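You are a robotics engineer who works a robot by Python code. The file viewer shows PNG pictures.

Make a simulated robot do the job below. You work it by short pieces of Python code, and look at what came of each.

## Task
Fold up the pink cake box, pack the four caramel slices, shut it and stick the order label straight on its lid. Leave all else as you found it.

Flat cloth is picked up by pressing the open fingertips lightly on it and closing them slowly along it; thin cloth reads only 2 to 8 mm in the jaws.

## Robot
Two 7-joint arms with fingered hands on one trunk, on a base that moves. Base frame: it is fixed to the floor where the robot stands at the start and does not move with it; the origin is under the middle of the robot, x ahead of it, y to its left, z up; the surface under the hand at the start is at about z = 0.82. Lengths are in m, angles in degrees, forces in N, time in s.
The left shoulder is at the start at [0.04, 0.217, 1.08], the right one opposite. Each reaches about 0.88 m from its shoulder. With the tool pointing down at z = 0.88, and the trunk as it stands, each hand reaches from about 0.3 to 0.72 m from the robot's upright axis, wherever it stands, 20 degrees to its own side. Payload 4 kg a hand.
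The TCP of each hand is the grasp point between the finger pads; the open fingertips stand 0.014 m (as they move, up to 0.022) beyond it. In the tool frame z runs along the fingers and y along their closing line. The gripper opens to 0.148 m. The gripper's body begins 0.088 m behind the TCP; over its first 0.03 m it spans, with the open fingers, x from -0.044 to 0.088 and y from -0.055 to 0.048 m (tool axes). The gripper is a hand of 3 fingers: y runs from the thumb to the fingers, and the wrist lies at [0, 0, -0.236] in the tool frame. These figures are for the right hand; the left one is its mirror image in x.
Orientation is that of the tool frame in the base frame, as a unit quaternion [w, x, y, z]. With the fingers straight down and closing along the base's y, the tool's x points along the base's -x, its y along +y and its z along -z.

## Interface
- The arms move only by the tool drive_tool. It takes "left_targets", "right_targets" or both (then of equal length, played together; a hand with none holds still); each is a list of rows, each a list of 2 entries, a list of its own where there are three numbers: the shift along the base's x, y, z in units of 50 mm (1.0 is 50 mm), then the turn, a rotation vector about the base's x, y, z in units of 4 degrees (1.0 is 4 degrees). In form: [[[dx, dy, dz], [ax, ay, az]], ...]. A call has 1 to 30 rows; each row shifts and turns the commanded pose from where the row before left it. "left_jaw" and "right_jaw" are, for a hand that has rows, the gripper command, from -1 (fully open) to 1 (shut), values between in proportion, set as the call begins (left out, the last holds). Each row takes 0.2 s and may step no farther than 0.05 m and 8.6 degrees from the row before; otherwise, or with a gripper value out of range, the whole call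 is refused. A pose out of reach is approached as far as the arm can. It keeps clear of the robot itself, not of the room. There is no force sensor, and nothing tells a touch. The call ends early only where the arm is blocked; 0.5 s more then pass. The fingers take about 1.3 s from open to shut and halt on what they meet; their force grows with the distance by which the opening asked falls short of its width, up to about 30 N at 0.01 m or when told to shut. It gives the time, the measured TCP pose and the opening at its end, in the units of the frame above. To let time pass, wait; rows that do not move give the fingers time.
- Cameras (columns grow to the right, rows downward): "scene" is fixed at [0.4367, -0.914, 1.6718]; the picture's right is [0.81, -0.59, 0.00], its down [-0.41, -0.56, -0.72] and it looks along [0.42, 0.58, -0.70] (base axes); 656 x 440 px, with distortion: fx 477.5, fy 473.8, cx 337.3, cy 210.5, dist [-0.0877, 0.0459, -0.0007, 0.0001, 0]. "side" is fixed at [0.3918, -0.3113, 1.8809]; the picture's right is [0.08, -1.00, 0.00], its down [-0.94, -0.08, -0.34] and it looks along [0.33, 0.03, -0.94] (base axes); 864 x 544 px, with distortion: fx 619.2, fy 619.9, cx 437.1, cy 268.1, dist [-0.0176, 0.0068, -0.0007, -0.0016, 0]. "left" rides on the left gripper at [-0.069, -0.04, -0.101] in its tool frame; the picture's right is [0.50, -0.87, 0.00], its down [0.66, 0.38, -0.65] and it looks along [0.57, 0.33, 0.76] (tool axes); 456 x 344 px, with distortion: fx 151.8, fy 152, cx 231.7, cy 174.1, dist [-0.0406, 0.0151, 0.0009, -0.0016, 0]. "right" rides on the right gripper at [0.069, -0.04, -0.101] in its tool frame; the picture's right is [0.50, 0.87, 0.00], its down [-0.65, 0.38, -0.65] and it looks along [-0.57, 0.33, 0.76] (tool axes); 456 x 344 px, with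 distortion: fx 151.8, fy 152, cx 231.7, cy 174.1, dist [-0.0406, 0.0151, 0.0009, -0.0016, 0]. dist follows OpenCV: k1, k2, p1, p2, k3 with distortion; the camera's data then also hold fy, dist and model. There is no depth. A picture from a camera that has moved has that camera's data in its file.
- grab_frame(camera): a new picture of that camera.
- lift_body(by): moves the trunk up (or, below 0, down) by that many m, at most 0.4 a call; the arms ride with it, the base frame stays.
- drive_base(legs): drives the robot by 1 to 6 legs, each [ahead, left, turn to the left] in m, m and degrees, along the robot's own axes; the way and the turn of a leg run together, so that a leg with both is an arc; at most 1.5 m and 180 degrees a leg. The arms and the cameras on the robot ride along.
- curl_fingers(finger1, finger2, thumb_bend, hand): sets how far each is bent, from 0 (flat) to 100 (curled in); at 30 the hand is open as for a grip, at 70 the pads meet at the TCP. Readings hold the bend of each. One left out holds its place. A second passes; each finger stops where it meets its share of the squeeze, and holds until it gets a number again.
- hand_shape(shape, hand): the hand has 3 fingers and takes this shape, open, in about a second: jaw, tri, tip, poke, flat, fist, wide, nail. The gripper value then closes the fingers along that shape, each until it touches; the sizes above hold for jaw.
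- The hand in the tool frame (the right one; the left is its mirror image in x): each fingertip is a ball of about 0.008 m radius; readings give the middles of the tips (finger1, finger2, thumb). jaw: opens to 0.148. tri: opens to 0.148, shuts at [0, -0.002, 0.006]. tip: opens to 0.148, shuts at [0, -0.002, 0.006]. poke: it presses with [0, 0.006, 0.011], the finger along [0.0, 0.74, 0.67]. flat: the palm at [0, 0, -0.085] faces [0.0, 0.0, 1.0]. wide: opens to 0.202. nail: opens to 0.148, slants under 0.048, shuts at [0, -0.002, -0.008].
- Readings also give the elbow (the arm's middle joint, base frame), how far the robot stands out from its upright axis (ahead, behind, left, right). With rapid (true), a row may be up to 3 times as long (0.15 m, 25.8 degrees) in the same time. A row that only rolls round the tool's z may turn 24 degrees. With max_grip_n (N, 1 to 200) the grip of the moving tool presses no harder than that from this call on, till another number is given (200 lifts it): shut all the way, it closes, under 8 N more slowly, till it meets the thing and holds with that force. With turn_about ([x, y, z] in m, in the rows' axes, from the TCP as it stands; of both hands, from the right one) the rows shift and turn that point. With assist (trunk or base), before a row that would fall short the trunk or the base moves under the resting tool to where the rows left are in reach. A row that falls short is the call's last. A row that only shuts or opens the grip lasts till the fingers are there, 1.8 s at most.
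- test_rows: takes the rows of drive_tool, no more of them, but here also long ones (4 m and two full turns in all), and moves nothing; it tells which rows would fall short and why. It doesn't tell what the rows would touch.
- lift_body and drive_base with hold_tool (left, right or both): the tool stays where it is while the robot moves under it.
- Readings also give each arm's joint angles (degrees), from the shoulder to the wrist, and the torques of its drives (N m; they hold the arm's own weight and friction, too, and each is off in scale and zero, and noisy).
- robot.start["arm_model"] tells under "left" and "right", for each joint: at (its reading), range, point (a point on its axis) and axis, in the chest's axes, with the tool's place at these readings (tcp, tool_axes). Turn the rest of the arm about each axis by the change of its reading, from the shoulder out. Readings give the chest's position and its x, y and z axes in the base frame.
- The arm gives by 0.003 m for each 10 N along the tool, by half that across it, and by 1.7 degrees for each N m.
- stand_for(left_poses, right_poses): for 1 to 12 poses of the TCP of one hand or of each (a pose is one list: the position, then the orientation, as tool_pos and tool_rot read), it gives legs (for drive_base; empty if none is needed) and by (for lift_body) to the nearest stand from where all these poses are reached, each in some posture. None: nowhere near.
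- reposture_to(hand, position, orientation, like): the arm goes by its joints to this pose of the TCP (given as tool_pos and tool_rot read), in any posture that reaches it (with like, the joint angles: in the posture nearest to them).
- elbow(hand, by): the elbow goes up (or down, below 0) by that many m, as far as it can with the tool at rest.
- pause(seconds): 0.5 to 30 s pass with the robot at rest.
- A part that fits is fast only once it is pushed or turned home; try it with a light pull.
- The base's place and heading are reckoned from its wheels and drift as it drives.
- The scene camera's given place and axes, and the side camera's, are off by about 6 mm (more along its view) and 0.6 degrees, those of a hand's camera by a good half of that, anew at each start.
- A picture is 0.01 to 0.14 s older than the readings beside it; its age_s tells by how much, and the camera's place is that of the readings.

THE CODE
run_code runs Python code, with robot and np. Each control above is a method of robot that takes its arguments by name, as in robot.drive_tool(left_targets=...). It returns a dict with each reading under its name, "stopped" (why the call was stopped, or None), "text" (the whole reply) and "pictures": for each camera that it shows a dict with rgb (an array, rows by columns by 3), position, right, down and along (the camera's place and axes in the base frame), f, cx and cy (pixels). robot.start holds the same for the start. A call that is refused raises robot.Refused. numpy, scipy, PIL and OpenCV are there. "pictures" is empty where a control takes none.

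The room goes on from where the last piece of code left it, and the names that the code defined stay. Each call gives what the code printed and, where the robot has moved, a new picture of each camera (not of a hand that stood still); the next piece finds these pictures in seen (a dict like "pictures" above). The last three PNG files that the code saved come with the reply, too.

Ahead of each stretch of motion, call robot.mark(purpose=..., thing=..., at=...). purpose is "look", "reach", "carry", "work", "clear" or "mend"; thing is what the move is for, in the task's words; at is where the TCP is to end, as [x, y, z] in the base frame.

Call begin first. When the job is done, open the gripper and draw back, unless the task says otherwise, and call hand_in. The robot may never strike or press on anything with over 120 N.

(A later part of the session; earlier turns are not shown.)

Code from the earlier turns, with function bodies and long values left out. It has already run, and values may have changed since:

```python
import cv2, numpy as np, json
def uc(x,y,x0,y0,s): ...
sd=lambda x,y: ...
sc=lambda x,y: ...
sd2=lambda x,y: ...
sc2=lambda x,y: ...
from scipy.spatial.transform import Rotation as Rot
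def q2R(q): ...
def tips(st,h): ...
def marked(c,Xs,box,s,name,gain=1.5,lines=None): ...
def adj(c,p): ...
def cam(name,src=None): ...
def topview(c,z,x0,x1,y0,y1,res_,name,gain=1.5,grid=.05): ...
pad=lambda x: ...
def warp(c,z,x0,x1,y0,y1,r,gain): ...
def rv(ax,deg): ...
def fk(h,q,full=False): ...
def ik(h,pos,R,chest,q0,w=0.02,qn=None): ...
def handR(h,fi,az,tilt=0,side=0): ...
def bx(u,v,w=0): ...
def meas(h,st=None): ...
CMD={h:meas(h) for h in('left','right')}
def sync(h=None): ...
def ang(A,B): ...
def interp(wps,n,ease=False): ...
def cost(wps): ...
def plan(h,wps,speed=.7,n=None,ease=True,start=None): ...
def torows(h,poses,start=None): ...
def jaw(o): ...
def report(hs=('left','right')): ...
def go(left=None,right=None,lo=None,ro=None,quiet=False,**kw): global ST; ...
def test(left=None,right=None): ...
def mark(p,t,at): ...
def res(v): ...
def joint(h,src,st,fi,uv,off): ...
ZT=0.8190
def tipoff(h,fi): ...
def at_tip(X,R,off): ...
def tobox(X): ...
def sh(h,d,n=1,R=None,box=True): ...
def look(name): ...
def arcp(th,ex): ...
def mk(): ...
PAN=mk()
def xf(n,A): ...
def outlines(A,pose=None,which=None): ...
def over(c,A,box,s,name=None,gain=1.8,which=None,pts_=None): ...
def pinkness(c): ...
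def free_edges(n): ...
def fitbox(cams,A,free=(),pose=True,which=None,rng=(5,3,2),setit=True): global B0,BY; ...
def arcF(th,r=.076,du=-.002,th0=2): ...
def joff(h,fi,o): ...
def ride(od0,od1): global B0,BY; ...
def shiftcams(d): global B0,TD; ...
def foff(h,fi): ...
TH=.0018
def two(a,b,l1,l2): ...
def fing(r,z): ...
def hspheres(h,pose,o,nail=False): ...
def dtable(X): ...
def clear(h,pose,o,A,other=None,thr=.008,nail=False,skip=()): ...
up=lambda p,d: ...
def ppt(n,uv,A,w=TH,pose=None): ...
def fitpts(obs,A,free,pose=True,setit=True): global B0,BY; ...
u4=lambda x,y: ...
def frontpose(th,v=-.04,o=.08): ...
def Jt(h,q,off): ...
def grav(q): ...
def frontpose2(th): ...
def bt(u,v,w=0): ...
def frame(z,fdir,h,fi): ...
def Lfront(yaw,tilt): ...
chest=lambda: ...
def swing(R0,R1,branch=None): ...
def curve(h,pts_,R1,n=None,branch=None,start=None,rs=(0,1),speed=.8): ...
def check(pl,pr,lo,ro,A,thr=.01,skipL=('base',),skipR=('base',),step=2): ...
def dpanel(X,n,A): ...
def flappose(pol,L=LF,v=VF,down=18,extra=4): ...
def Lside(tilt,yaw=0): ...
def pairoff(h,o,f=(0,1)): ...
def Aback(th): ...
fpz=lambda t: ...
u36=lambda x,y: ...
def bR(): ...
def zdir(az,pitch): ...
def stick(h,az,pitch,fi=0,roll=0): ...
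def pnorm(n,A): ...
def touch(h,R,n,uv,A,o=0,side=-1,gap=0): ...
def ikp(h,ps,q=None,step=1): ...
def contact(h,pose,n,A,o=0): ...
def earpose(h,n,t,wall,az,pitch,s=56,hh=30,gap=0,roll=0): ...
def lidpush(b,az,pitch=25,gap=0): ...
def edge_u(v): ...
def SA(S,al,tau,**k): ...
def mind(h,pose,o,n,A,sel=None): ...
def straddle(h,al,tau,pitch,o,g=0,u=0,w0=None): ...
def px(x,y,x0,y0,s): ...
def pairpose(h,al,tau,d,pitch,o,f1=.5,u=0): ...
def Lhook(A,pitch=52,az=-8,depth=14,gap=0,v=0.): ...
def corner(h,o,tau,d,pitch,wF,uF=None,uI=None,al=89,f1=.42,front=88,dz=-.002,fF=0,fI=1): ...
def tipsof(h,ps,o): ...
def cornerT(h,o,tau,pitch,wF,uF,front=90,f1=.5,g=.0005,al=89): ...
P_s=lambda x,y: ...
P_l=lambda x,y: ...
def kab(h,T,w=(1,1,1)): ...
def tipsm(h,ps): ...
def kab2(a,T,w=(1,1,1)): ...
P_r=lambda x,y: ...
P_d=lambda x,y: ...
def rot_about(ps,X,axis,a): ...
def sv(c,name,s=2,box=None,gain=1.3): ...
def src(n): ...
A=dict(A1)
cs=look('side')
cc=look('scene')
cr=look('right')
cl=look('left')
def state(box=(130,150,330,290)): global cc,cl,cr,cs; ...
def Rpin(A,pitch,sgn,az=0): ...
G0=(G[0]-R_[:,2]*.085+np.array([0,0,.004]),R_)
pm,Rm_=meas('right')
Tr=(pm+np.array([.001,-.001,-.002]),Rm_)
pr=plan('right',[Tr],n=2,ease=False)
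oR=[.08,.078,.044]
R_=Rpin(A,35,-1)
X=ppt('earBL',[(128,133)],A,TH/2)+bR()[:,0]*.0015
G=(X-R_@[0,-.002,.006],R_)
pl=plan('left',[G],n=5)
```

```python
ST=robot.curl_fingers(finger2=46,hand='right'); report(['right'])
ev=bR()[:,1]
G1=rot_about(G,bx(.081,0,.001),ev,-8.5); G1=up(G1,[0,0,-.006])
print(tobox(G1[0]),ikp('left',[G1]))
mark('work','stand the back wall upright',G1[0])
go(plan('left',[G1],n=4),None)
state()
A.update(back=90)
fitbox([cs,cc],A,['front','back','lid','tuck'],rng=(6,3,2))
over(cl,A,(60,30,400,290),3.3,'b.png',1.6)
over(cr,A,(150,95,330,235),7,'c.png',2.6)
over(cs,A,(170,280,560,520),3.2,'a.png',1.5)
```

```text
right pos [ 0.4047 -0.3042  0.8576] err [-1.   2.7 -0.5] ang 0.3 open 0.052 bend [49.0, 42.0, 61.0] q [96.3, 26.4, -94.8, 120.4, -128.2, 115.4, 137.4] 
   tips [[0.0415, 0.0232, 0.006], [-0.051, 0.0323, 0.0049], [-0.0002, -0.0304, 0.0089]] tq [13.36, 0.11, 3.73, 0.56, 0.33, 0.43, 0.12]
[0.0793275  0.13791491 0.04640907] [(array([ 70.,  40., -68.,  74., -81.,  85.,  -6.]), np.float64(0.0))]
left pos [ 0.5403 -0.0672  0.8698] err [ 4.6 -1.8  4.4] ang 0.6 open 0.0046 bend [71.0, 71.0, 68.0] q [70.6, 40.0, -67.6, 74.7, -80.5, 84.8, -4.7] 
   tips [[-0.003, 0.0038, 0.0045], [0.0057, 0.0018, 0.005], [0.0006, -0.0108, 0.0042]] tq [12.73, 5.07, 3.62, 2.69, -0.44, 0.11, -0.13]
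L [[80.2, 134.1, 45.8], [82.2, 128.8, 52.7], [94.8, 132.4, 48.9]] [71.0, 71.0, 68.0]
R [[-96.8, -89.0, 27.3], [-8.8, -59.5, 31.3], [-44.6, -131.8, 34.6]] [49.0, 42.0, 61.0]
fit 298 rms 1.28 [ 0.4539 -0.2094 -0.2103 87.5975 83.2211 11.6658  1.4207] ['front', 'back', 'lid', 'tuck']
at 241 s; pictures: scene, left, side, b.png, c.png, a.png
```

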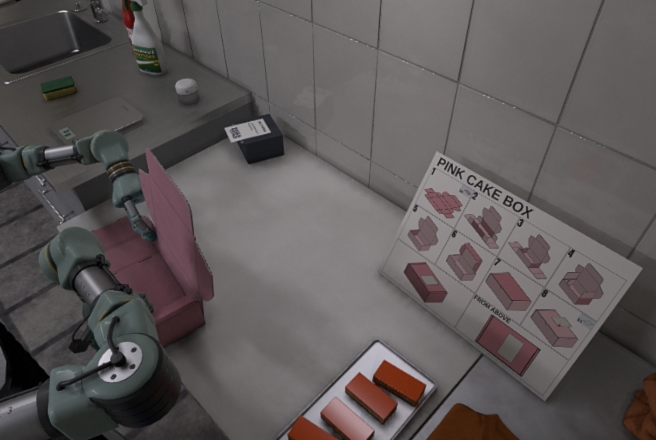

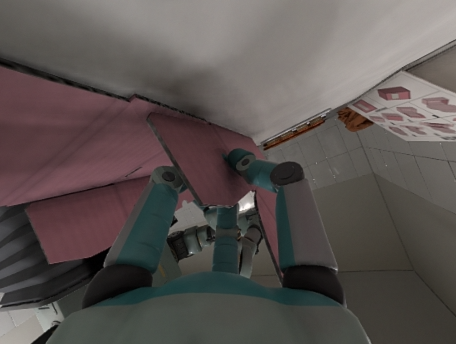

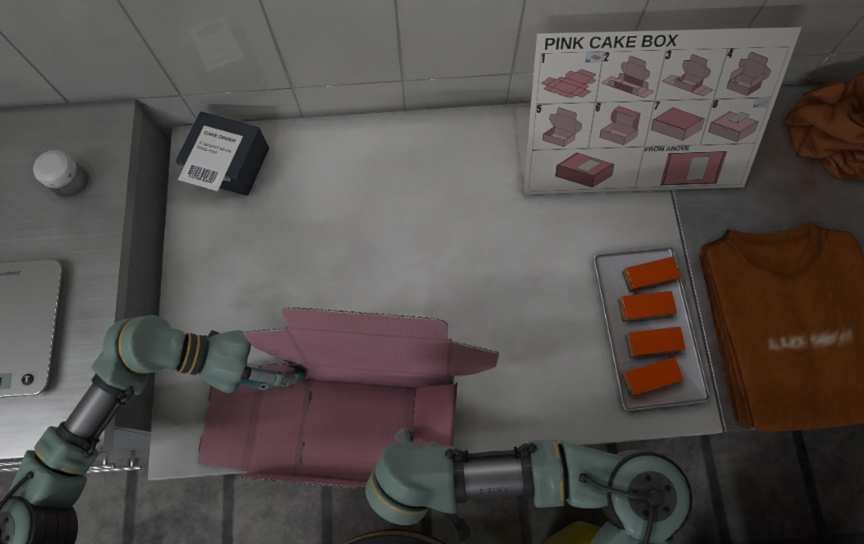

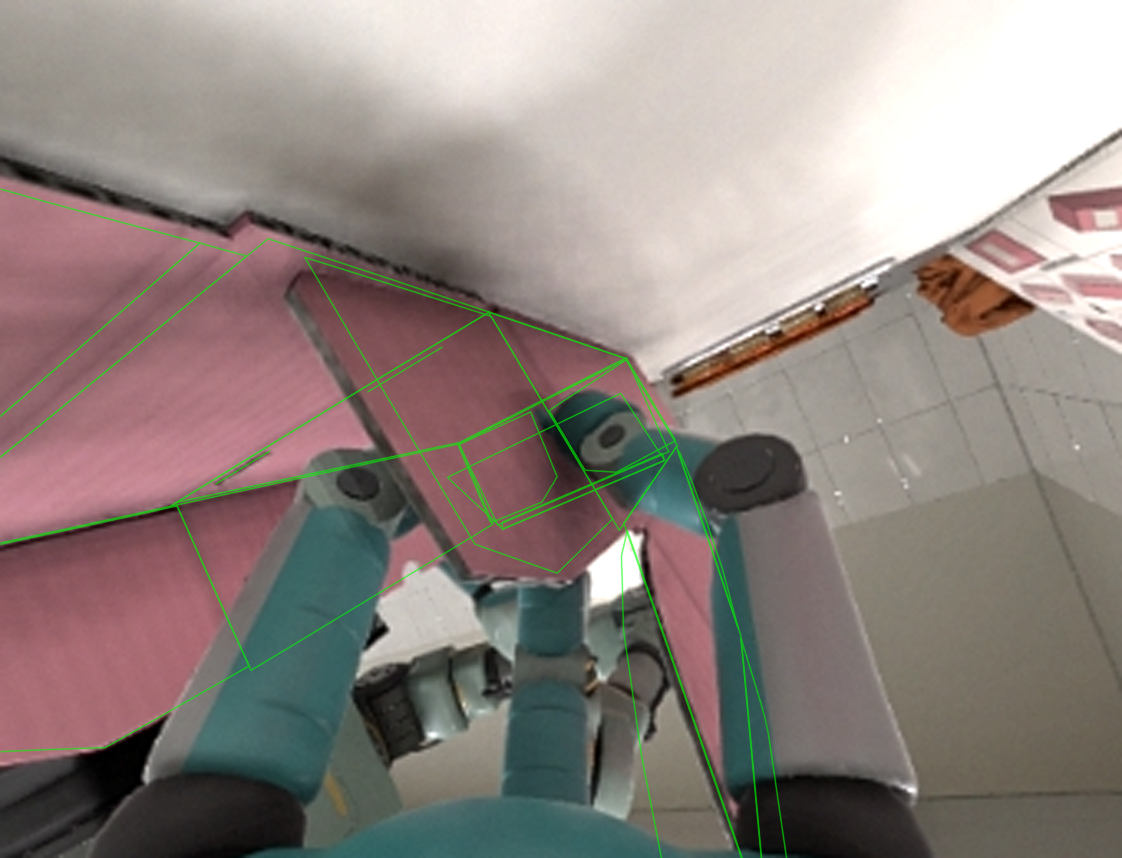

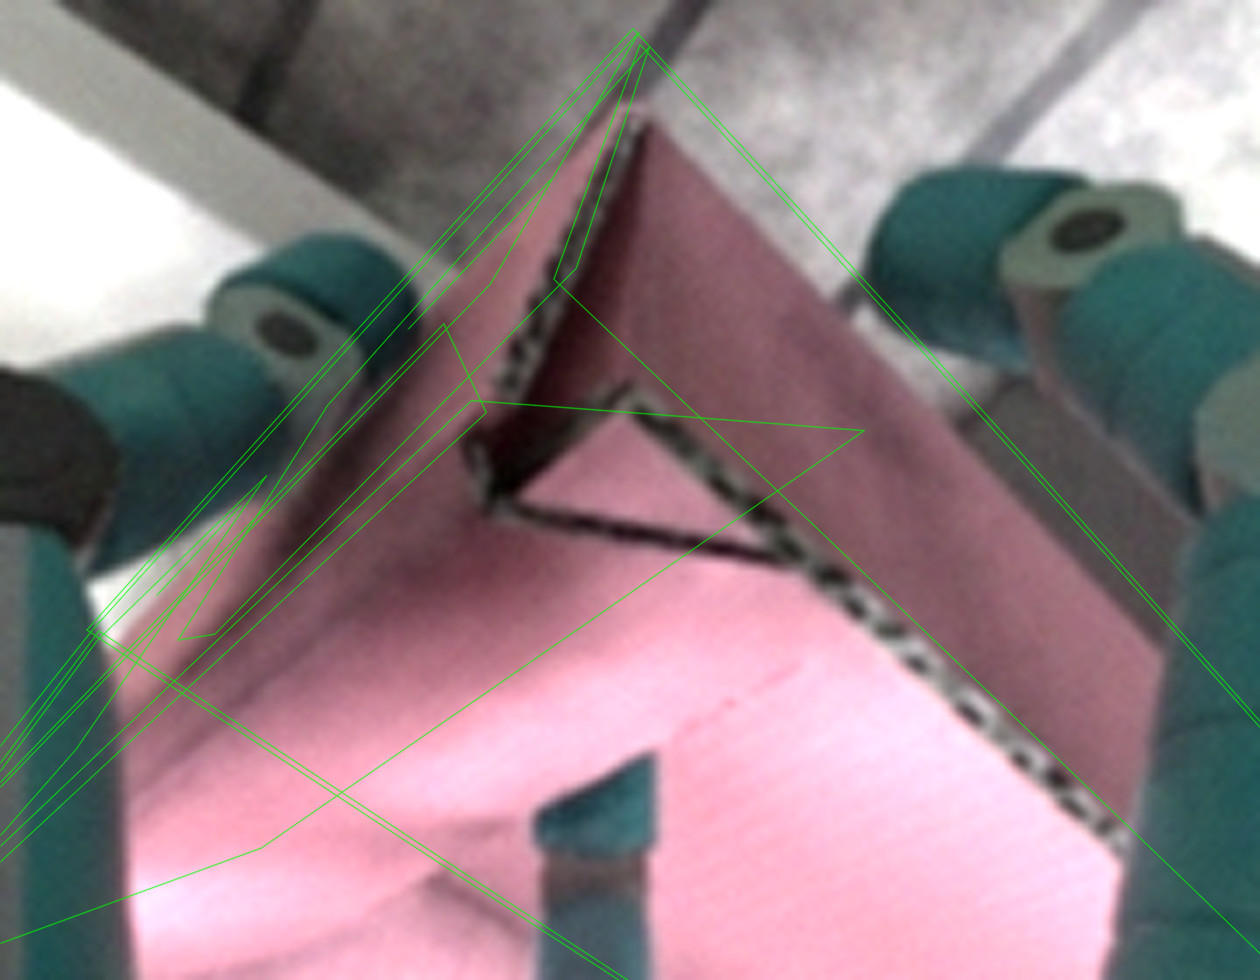

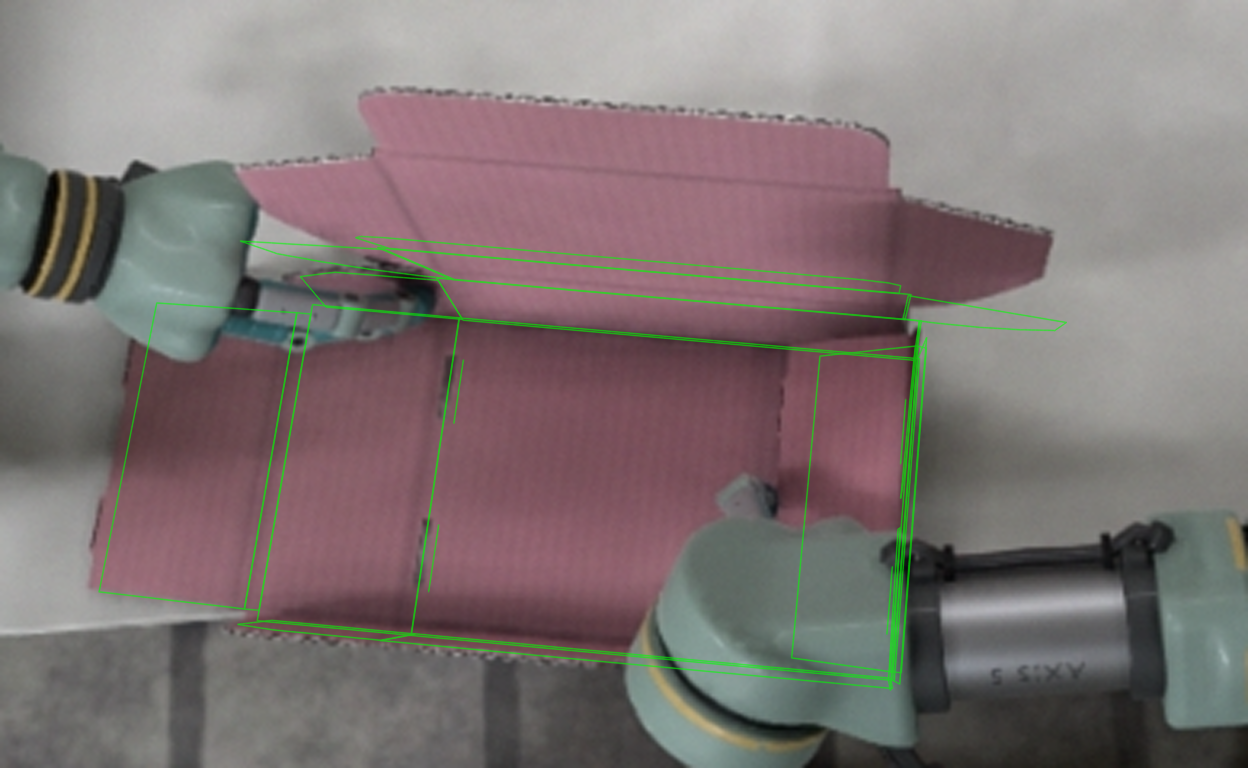

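```python
B0=np.array([.4555,-.2025,ZT]); BY=.7
A.update(back=82,lid=-.5,front=87.5,sideR=85,stripR=45,inR=88)
fitbox([cs,cc],A,['front','back','lid','tuck'],rng=(5,3,2))
fitbox([cs,cc],A,['front','back','lid','tuck','sideR','inR'],rng=(3,2,2))
over(cr,A,(150,95,330,235),7,'c.png',2.6)
over(cs,A,(170,280,560,520),3.2,'a.png',1.5)
over(cc,A,(110,200,240,370),6,'b.png',1.8)
print(A,B0,BY)
def jac(h,q):
    q=np.array(q,float); p0,R0=fk(h,q,chest())[:2]; J=np.zeros((6,7))
    for i in range(7):
        d=q.copy(); d[i]+=.1; p,R=fk(h,d,chest())[:2]; J[:3,i]=(p-p0)/np.radians(.1); J[3:,i]=Rot.from_matrix(R@R0.T).as_rotvec()/np.radians(.1)
    return J
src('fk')
```

```text
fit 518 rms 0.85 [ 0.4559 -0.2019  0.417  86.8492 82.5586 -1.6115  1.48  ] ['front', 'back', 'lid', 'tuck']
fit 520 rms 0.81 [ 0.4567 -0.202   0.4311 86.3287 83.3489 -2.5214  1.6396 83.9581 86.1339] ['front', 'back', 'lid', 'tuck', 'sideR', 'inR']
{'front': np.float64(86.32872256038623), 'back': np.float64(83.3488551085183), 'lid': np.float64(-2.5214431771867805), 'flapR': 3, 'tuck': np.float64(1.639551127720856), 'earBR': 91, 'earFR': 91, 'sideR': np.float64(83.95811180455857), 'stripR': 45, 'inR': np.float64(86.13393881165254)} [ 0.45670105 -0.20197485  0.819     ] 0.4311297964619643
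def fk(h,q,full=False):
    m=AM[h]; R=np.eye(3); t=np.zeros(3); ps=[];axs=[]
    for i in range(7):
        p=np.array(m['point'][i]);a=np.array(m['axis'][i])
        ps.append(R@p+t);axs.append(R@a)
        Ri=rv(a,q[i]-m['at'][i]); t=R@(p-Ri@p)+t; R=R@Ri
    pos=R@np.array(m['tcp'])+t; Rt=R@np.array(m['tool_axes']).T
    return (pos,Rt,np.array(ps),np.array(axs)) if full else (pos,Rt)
at 241 s; pictures: c.png, a.png, b.png
```

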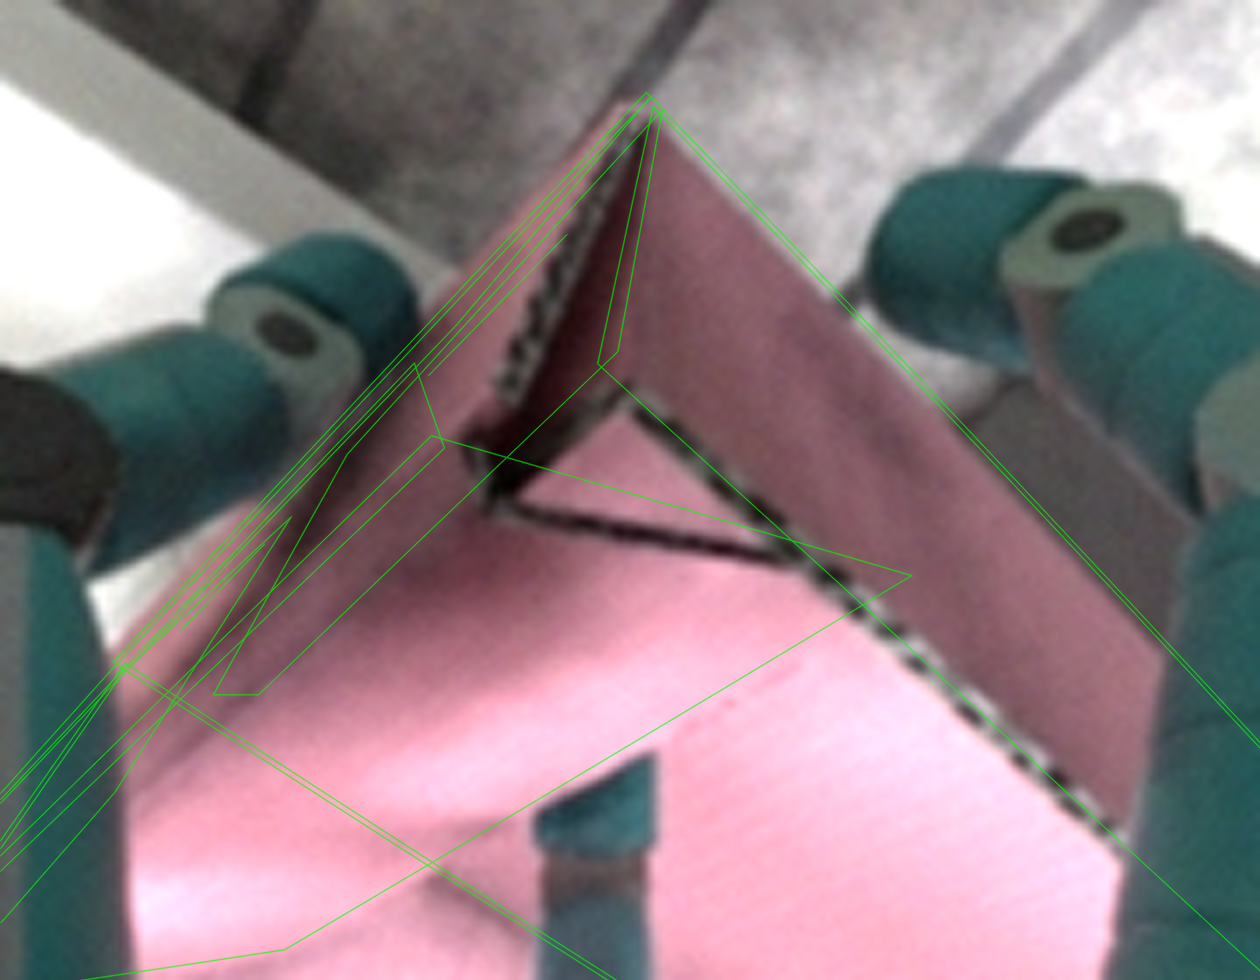

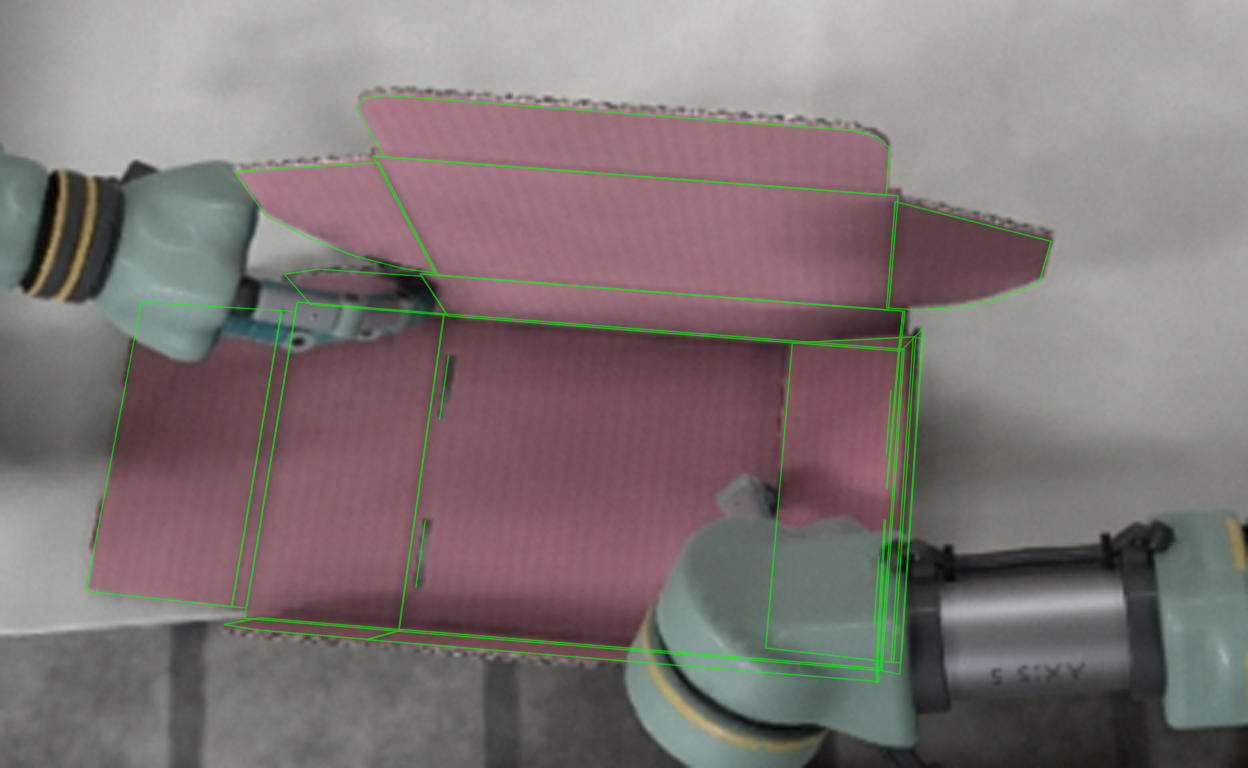

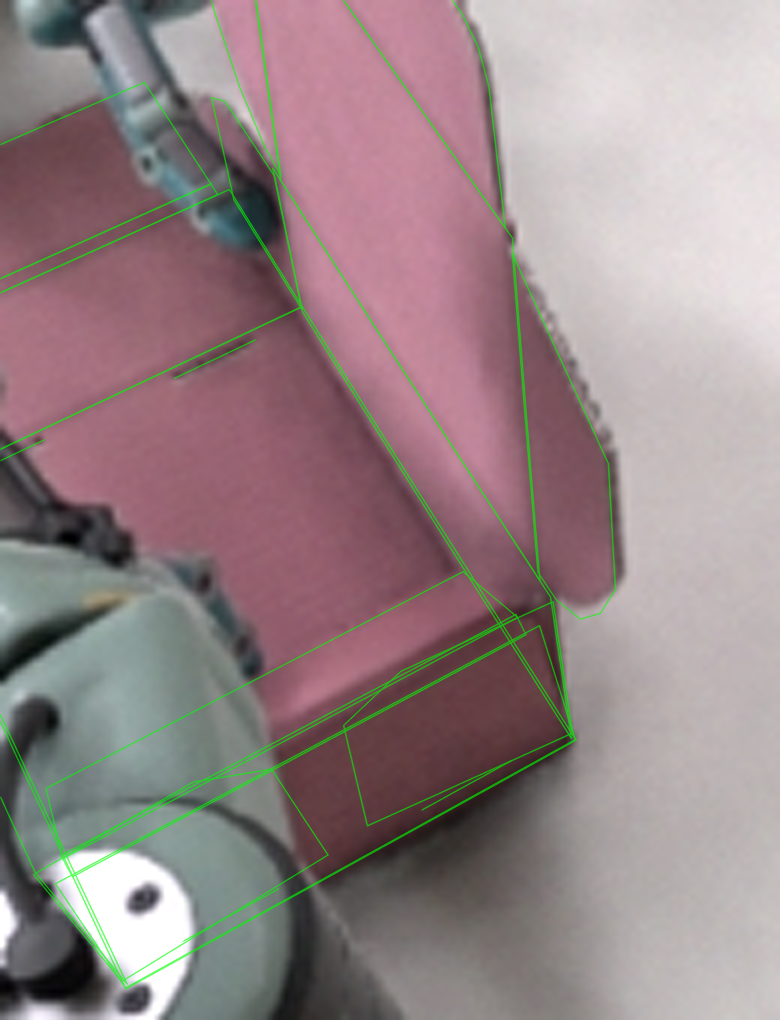

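```python
G2=up(G1,[-.007,0,-.003])
go(plan('left',[G2],n=3),None)
state()
A.update(back=86,lid=-1)
fitbox([cs,cc],A,['front','back','lid','tuck'],rng=(7,4,2))
over(cr,A,(150,95,330,235),7,'c.png',2.6)
over(cs,A,(170,280,560,520),3.2,'a.png',1.5)
over(cc,A,(110,200,240,370),6,'b.png',1.8)
```

```text
left pos [ 0.5319 -0.0669  0.8702] err [ 3.2 -1.4  7.8] ang 0.7 open 0.0046 bend [72.0, 71.0, 68.0] q [69.8, 41.1, -67.1, 77.0, -80.4, 83.7, -3.8] 
   tips [[-0.003, 0.0038, 0.0045], [0.0054, 0.0024, 0.0047], [0.0006, -0.0108, 0.0042]] tq [9.8, 4.75, 1.34, 2.81, -1.03, 0.25, 0.02]
L [[72.4, 132.5, 46.2], [73.8, 127.6, 53.0], [87.0, 130.7, 49.4]] [72.0, 71.0, 68.0]
R [[-98.5, -90.7, 28.5], [-11.3, -63.0, 33.2], [-46.5, -135.5, 35.5]] [49.0, 43.0, 60.0]
fit 492 rms 0.74 [ 0.4544 -0.2022  1.1221 86.5645 87.2009 -1.9745  1.5217] ['front', 'back', 'lid', 'tuck']
at 242 s; pictures: scene, left, side, c.png, a.png, b.png
```

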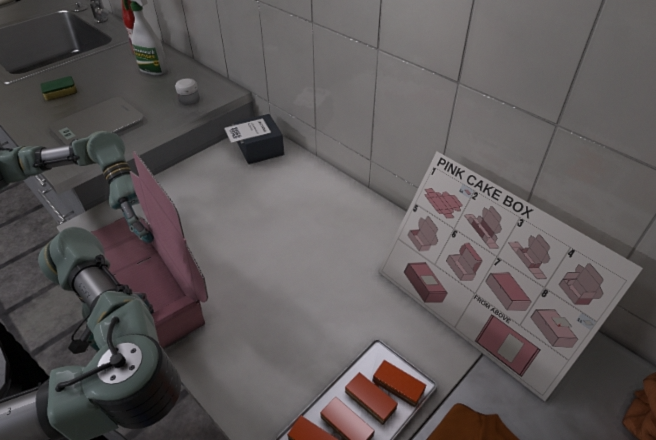

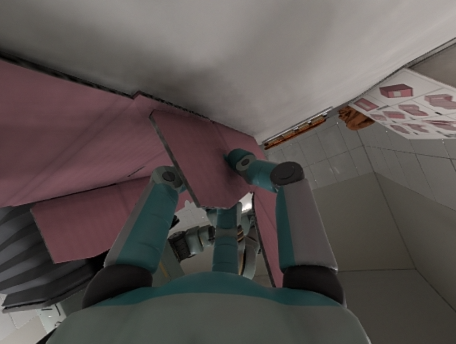

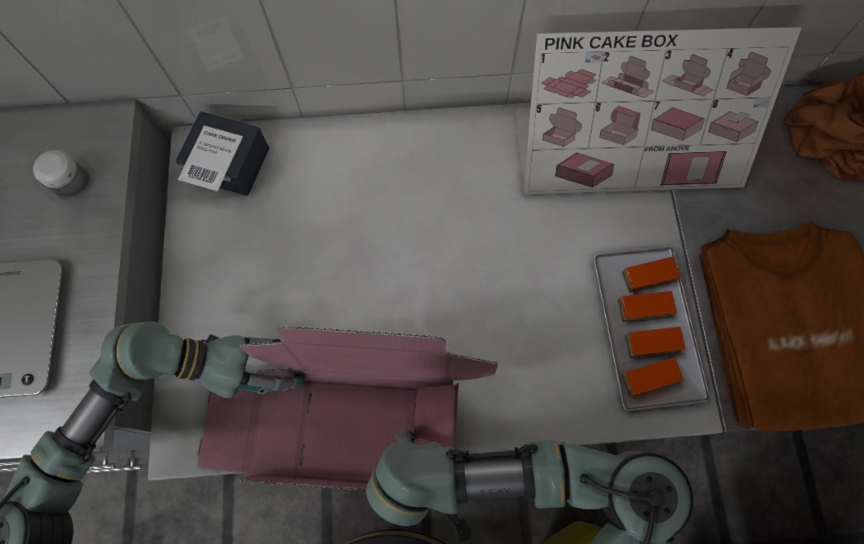

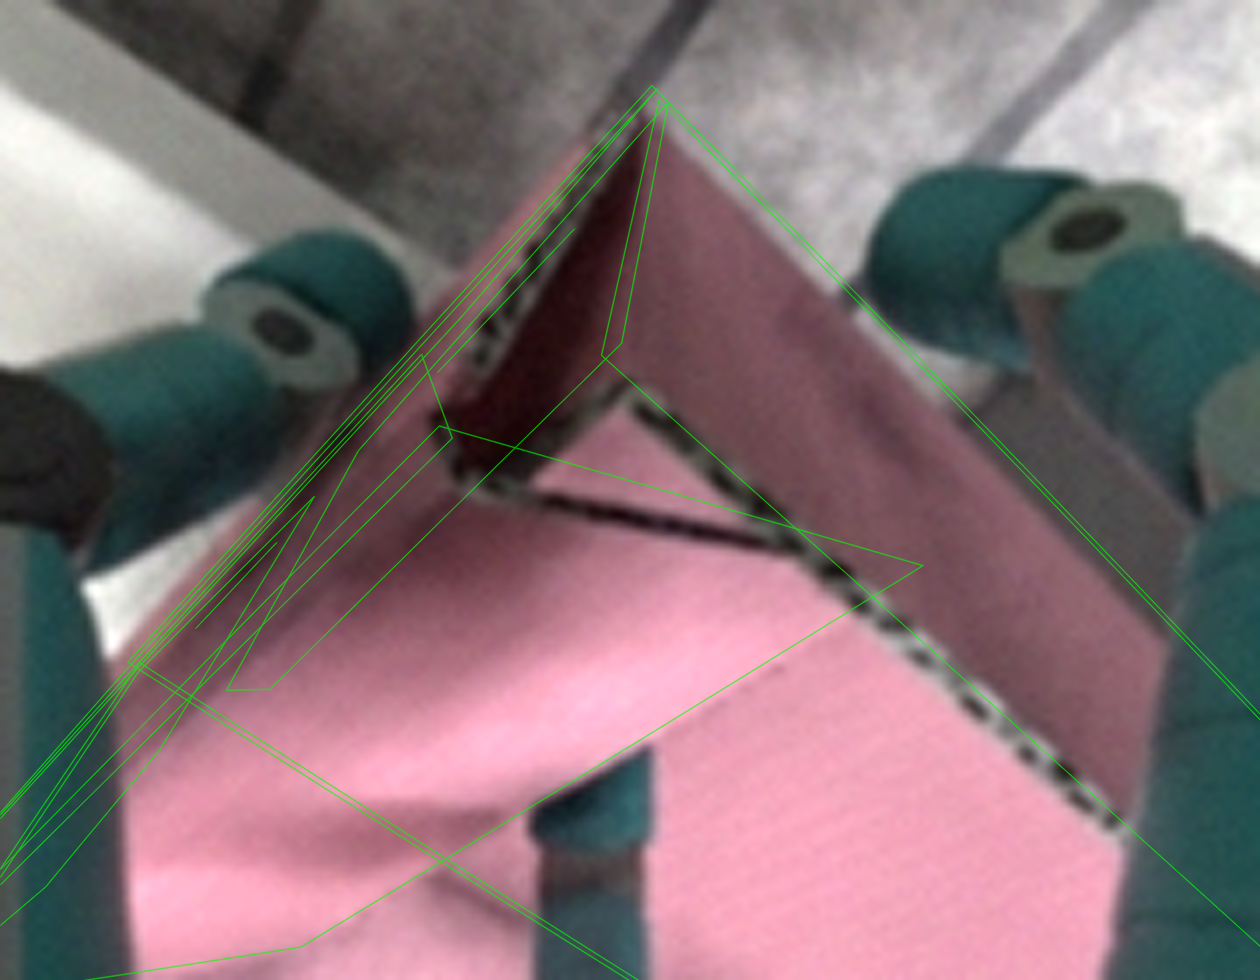

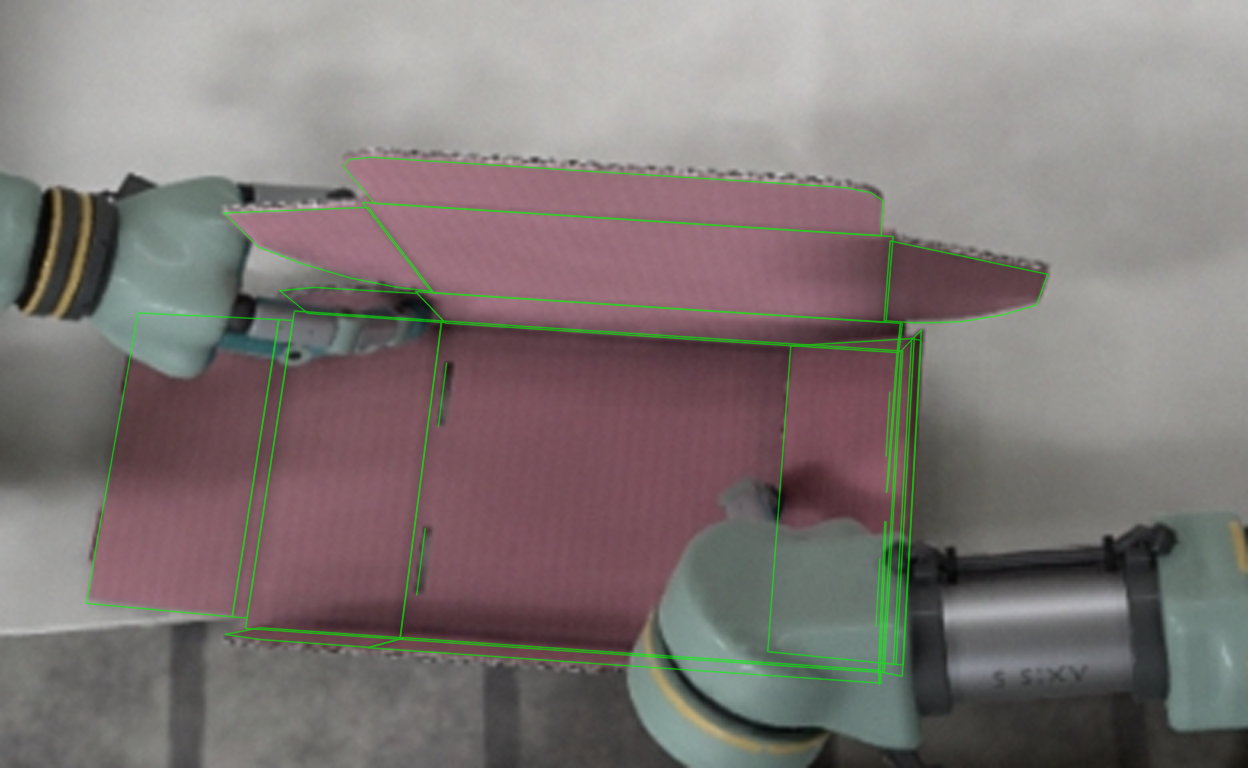

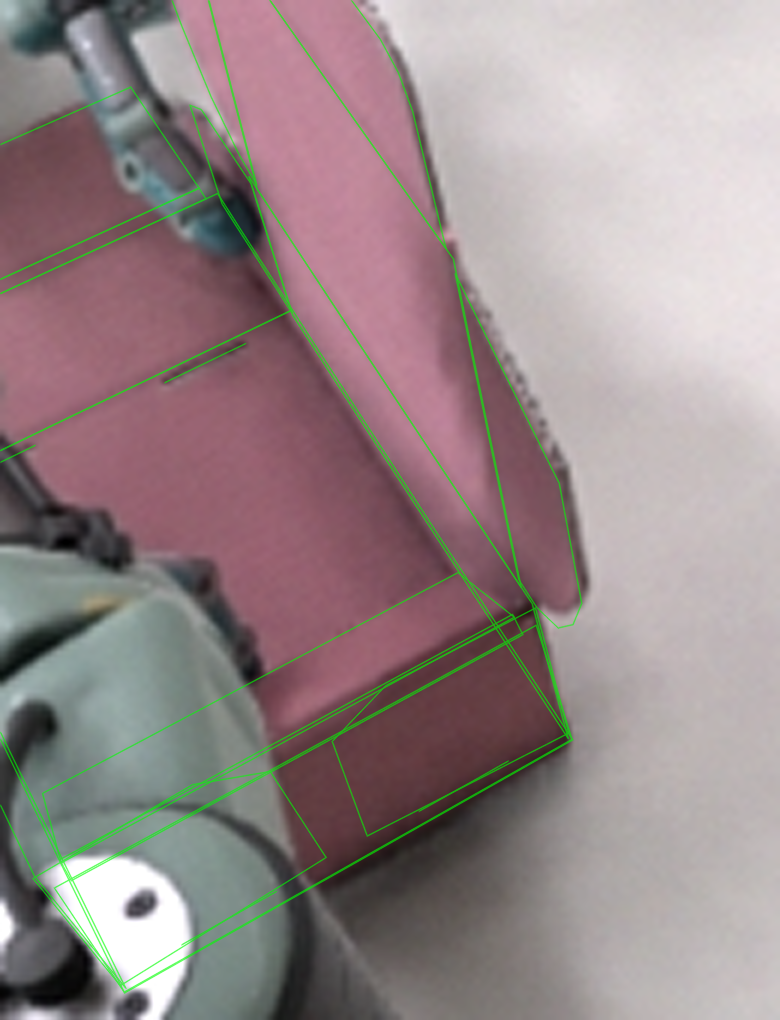

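```python
A.update(sideR=83.5,stripR=47,inR=88)
Arel=dict(A,sideR=75,stripR=42,inR=70)
Rs=stick('right',90,68,2); print((bR().T@Rs).round(2))
Hov=(bx(.0,-.112,.105),Rs)
pr=[CMD['right']]*2+curve('right',[bx(-.052,-.103,.075),bx(-.035,-.108,.108),Hov[0]],Rs,rs=(.3,1),speed=.6)
print(len(pr),[q for q,e in ikp('right',pr)][::3],max(e for q,e in ikp('right',pr)))
for AA in (A,Arel,dict(Arel,inR=55)):
    print('--'); check(None,pr,0,.125,AA,thr=.006,skipL=tuple(PAN),skipR=('base',),step=1)
print(tipsof('right',Hov,.125))
```

```text
[[-1.   -0.    0.  ]
 [ 0.    0.93  0.37]
 [-0.    0.37 -0.93]]
12 [array([  96.,   27.,  -95.,  119., -128.,  115.,  136.]), array([  98.,   27.,  -94.,  119., -126.,  116.,  135.]), array([  98.,   33.,  -86.,  119., -121.,  114.,  134.]), array([  92.,   40.,  -78.,  114., -115.,  107.,  132.])] 0.0002
--
0 L[  ] R[ inR:f1d 3 ]
2 L[  ] R[ inR:f1d 0 ]
3 L[  ] R[ inR:f1d 5 ]
--
0 L[  ] R[ inR:f1p 0,f1m 1 ]
2 L[  ] R[ inR:f1m 2 ]
3 L[  ] R[ inR:f1m 4 ]
4 L[  ] R[ inR:f1m 6,f1d 3 ]
5 L[  ] R[ inR:f1d -3 ]
--
0 L[  ] R[ inR:f1p -4 ]
2 L[  ] R[ inR:f1p -2 ]
3 L[  ] R[ inR:f1p 0,f1m 2 ]
4 L[  ] R[ inR:f1m 3 ]
5 L[  ] R[ inR:f1m 2,f1d 2 ]
6 L[  ] R[ inR:f1d -6 ]
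7 L[  ] R[ inR:f1d 4 ]
[[-0.061, -0.077, 0.113], [0.061, -0.077, 0.113], [0.0, -0.175, 0.073]]
at 242 s; pictures: none, as the robot has not moved
```

```python
Hov=(bx(.003,-.100,.118),Rs)
pr=[CMD['right']]*3+curve('right',[bx(-.052,-.096,.075),bx(-.038,-.094,.115),Hov[0]],Rs,rs=(.3,1),speed=.6)
for AA in (A,Arel,dict(Arel,inR=55)):
    print('--'); check(None,pr,0,.125,AA,thr=.004,skipL=tuple(PAN),skipR=('base',),step=1)
G3=rot_about(up(G2,[-.003,0,-.002]),G2[0],ev,-3)
mark('mend','grip the right side wall anew',Hov[0])
go(plan('left',[G3],n=3),pr,ro=.125)
state()
A.update(back=89,lid=-1,sideR=77,stripR=45,inR=72)
fitbox([cs,cc],A,['front','back','lid','tuck'],rng=(7,4,2))
over(cr,A,(80,40,400,280),3.6,'c.png',2)
over(cs,A,(170,280,560,520),3.2,'a.png',1.5)
over(cc,A,(110,200,240,370),6,'b.png',1.8)
```

```text
--
0 L[  ] R[ inR:f1d 3 ]
3 L[  ] R[ inR:f1d 2 ]
--
0 L[  ] R[ inR:f1p 0,f1m 1 ]
--
0 L[  ] R[ inR:f1p -4 ]
3 L[  ] R[ inR:f1p -0 ]
4 L[  ] R[ inR:f1p 4 ]
left pos [ 0.5307 -0.0657  0.8701] err [ 4.9 -0.1  9.8] ang 1.0 open 0.0047 bend [72.0, 71.0, 68.0] q [68.4, 42.1, -66.2, 79.2, -80.6, 81.0, -4.7] 
   tips [[-0.003, 0.0038, 0.0045], [0.0054, 0.0024, 0.0047], [-0.0001, -0.0089, 0.0046]] tq [8.57, 4.16, 0.2, 2.08, -1.57, 0.11, 0.02]
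right pos [ 0.4588 -0.3018  0.9388] err [-0.5  0.3  1.8] ang 0.3 open 0.1249 bend [36.0, 36.0, 36.0] q [89.0, 41.1, -73.6, 109.8, -110.6, 101.5, 131.9] 
   tips [[0.0611, 0.0354, 0.0064], [-0.0606, 0.0349, 0.0053], [-0.0001, -0.0718, 0.0062]] tq [12.44, -0.12, 4.16, 0.18, 0.21, -0.33, -0.01]
L [[75.5, 133.0, 45.9], [76.4, 128.1, 52.8], [88.0, 131.1, 49.0]] [72.0, 71.0, 68.0]
R [[-58.5, -64.2, 127.1], [63.2, -65.5, 127.8], [2.4, -164.0, 87.4]] [36.0, 36.0, 36.0]
fit 546 rms 0.77 [ 0.4545 -0.2026  0.9205 85.5036 90.4749 -2.4438  1.7796] ['front', 'back', 'lid', 'tuck']
at 245 s; pictures: scene, right, left, side, c.png, a.png, b.png
```

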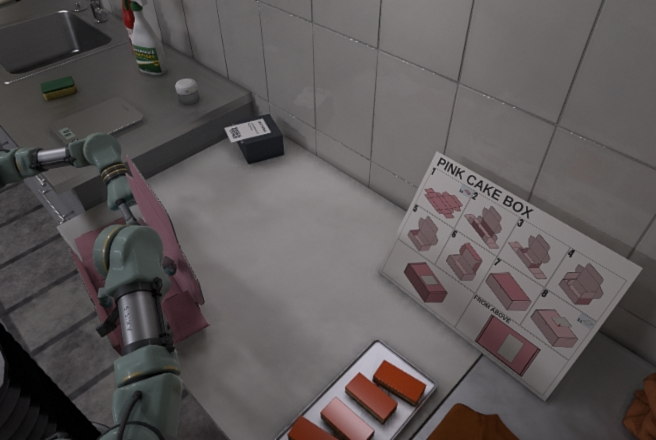

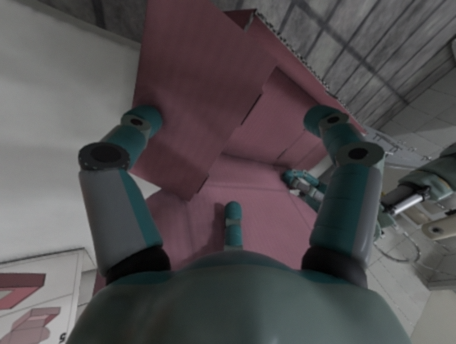

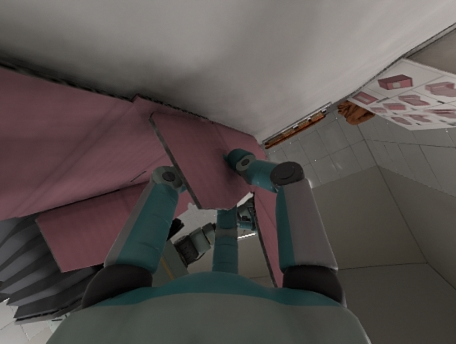

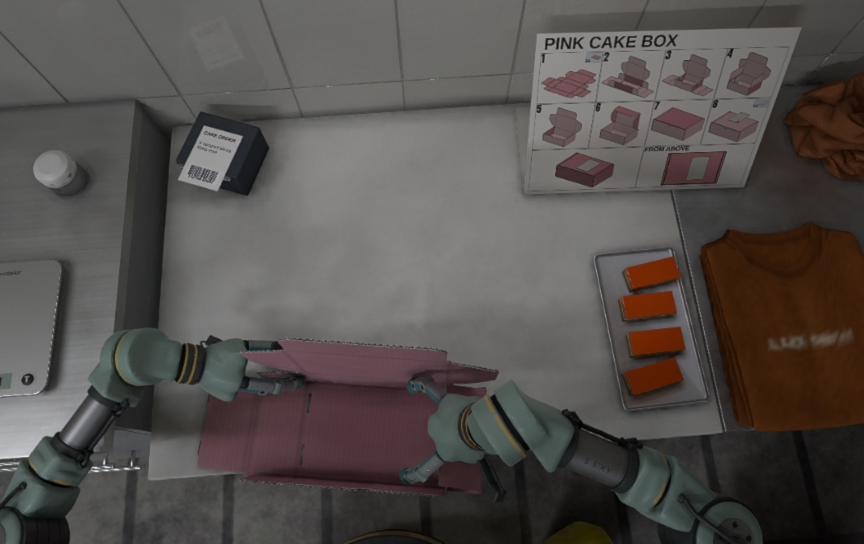

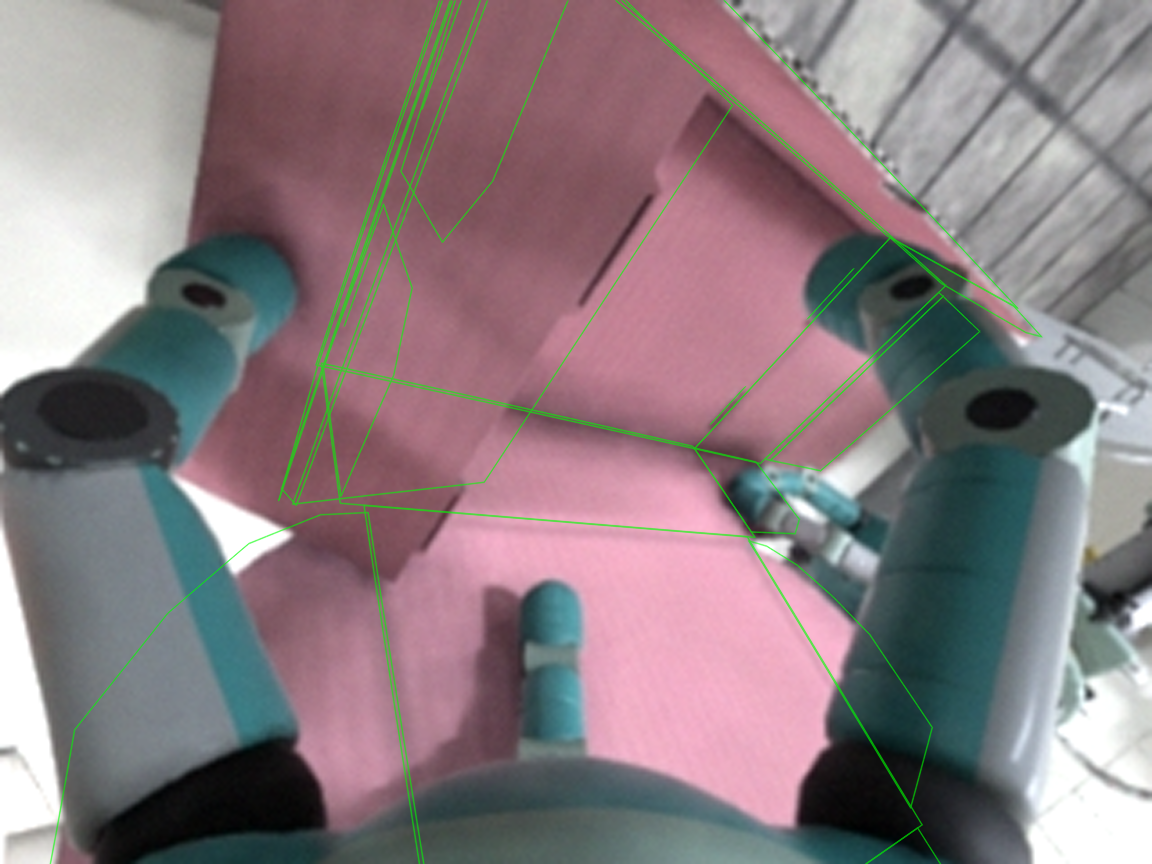

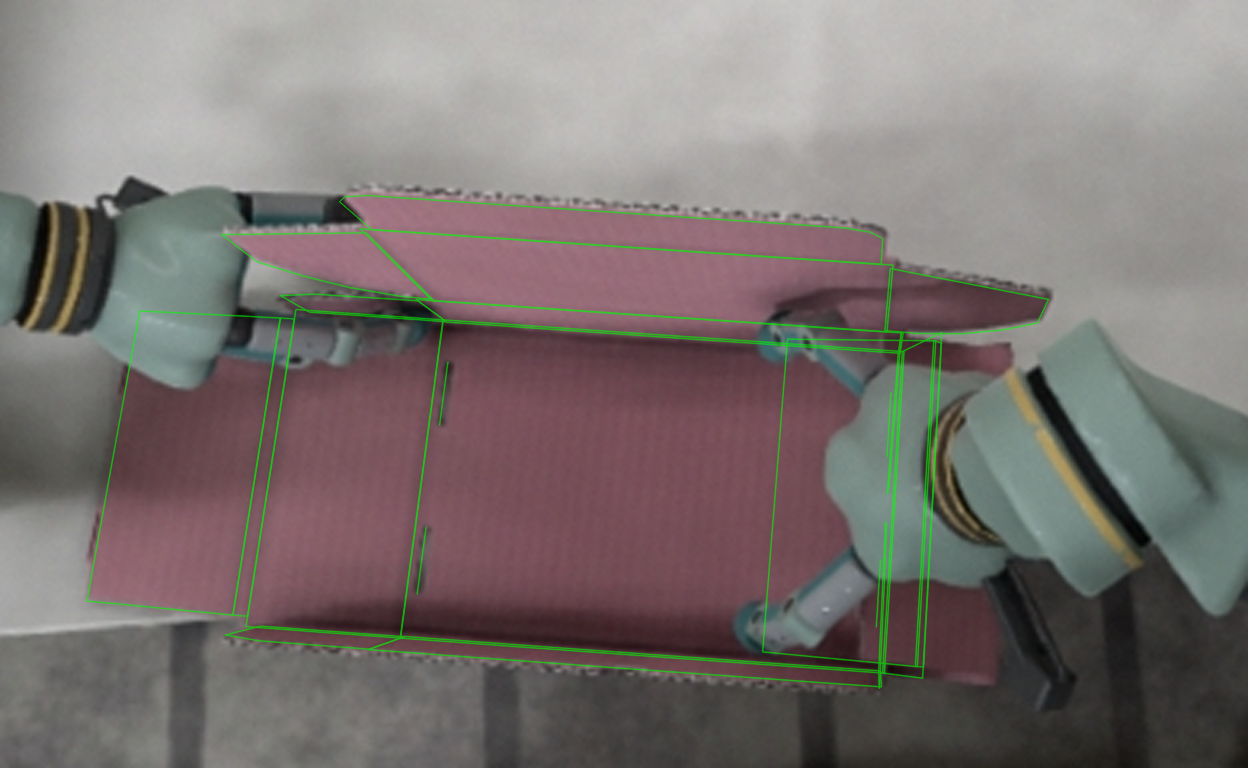

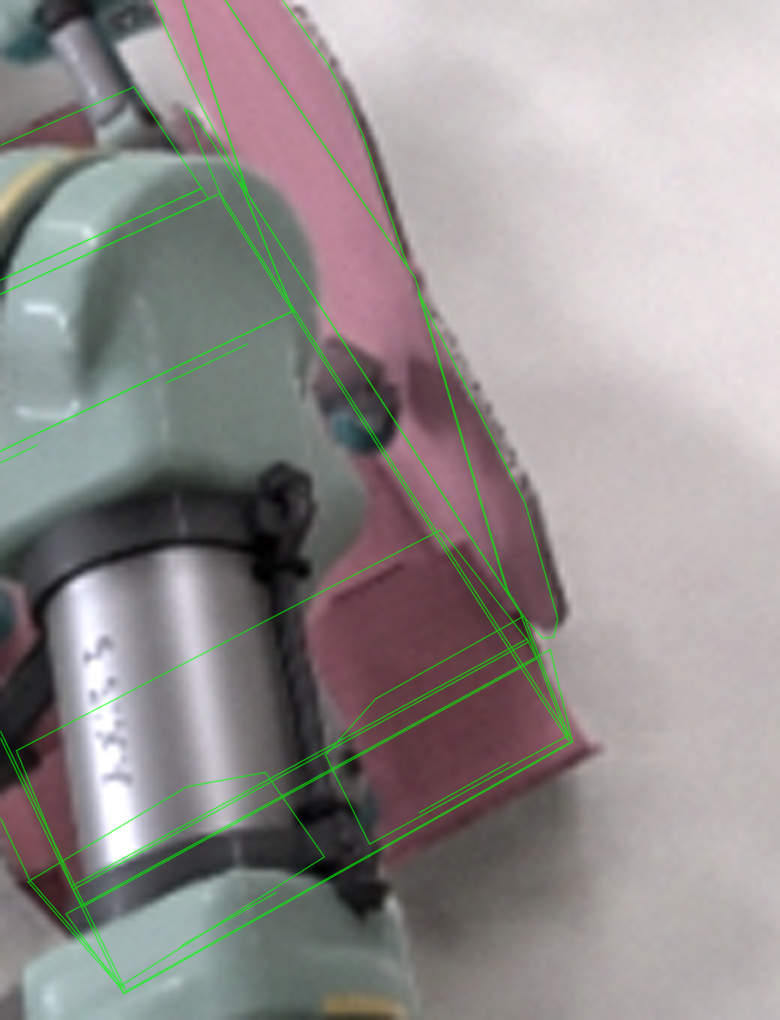

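```python
A.update(sideR=50,stripR=45,inR=50)
obs=[(cc,'sideR',(80,-200.5),px(600,748,110,200,6)),(cc,'inR',(73.5,-283),px(470,541,110,200,6)),(cs,'inR',(75,-208),px(1008,346,170,280,3.2)),(cs,'inR',(-75,-208),px(995,682,170,280,3.2)),
(cr,'inR',(-73.5,-283),px(708,95,80,40,3.6)),(cr,'inR',(73.5,-283),px(392,582,80,40,3.6))]
fitpts(obs,A,['sideR','inR'],pose=False)
over(cr,A,(80,0,400,280),3.6,'c.png',2)
over(cs,A,(170,280,560,520),3.2,'a.png',1.5)
over(cc,A,(80,200,240,380),6,'b.png',1.8)
print(clear('right',meas('right'),.125,A,thr=.02))
for n,uv in (('sideR',(0,-200.5)),('inR',(0,-208)),('inR',(0,-283))): print(tobox(ppt(n,[uv],A,TH/2)).round(4))
```

```text
pts [ 0.4545 -0.2026  0.9205] {'sideR': np.float64(50.5), 'inR': np.float64(50.0)} res [ 1.1  0.8  1.2  3.6 11.8  0.7]
lid:f1p 13,f1m 2,f1d 4 | sideR:f2d 19 | stripR:f2d 12 | inR:f2d 2
[-0.     -0.172   0.0615]
[-0.     -0.1712  0.0689]
[-0.     -0.1094  0.1114]
at 245 s; pictures: c.png, a.png, b.png
```

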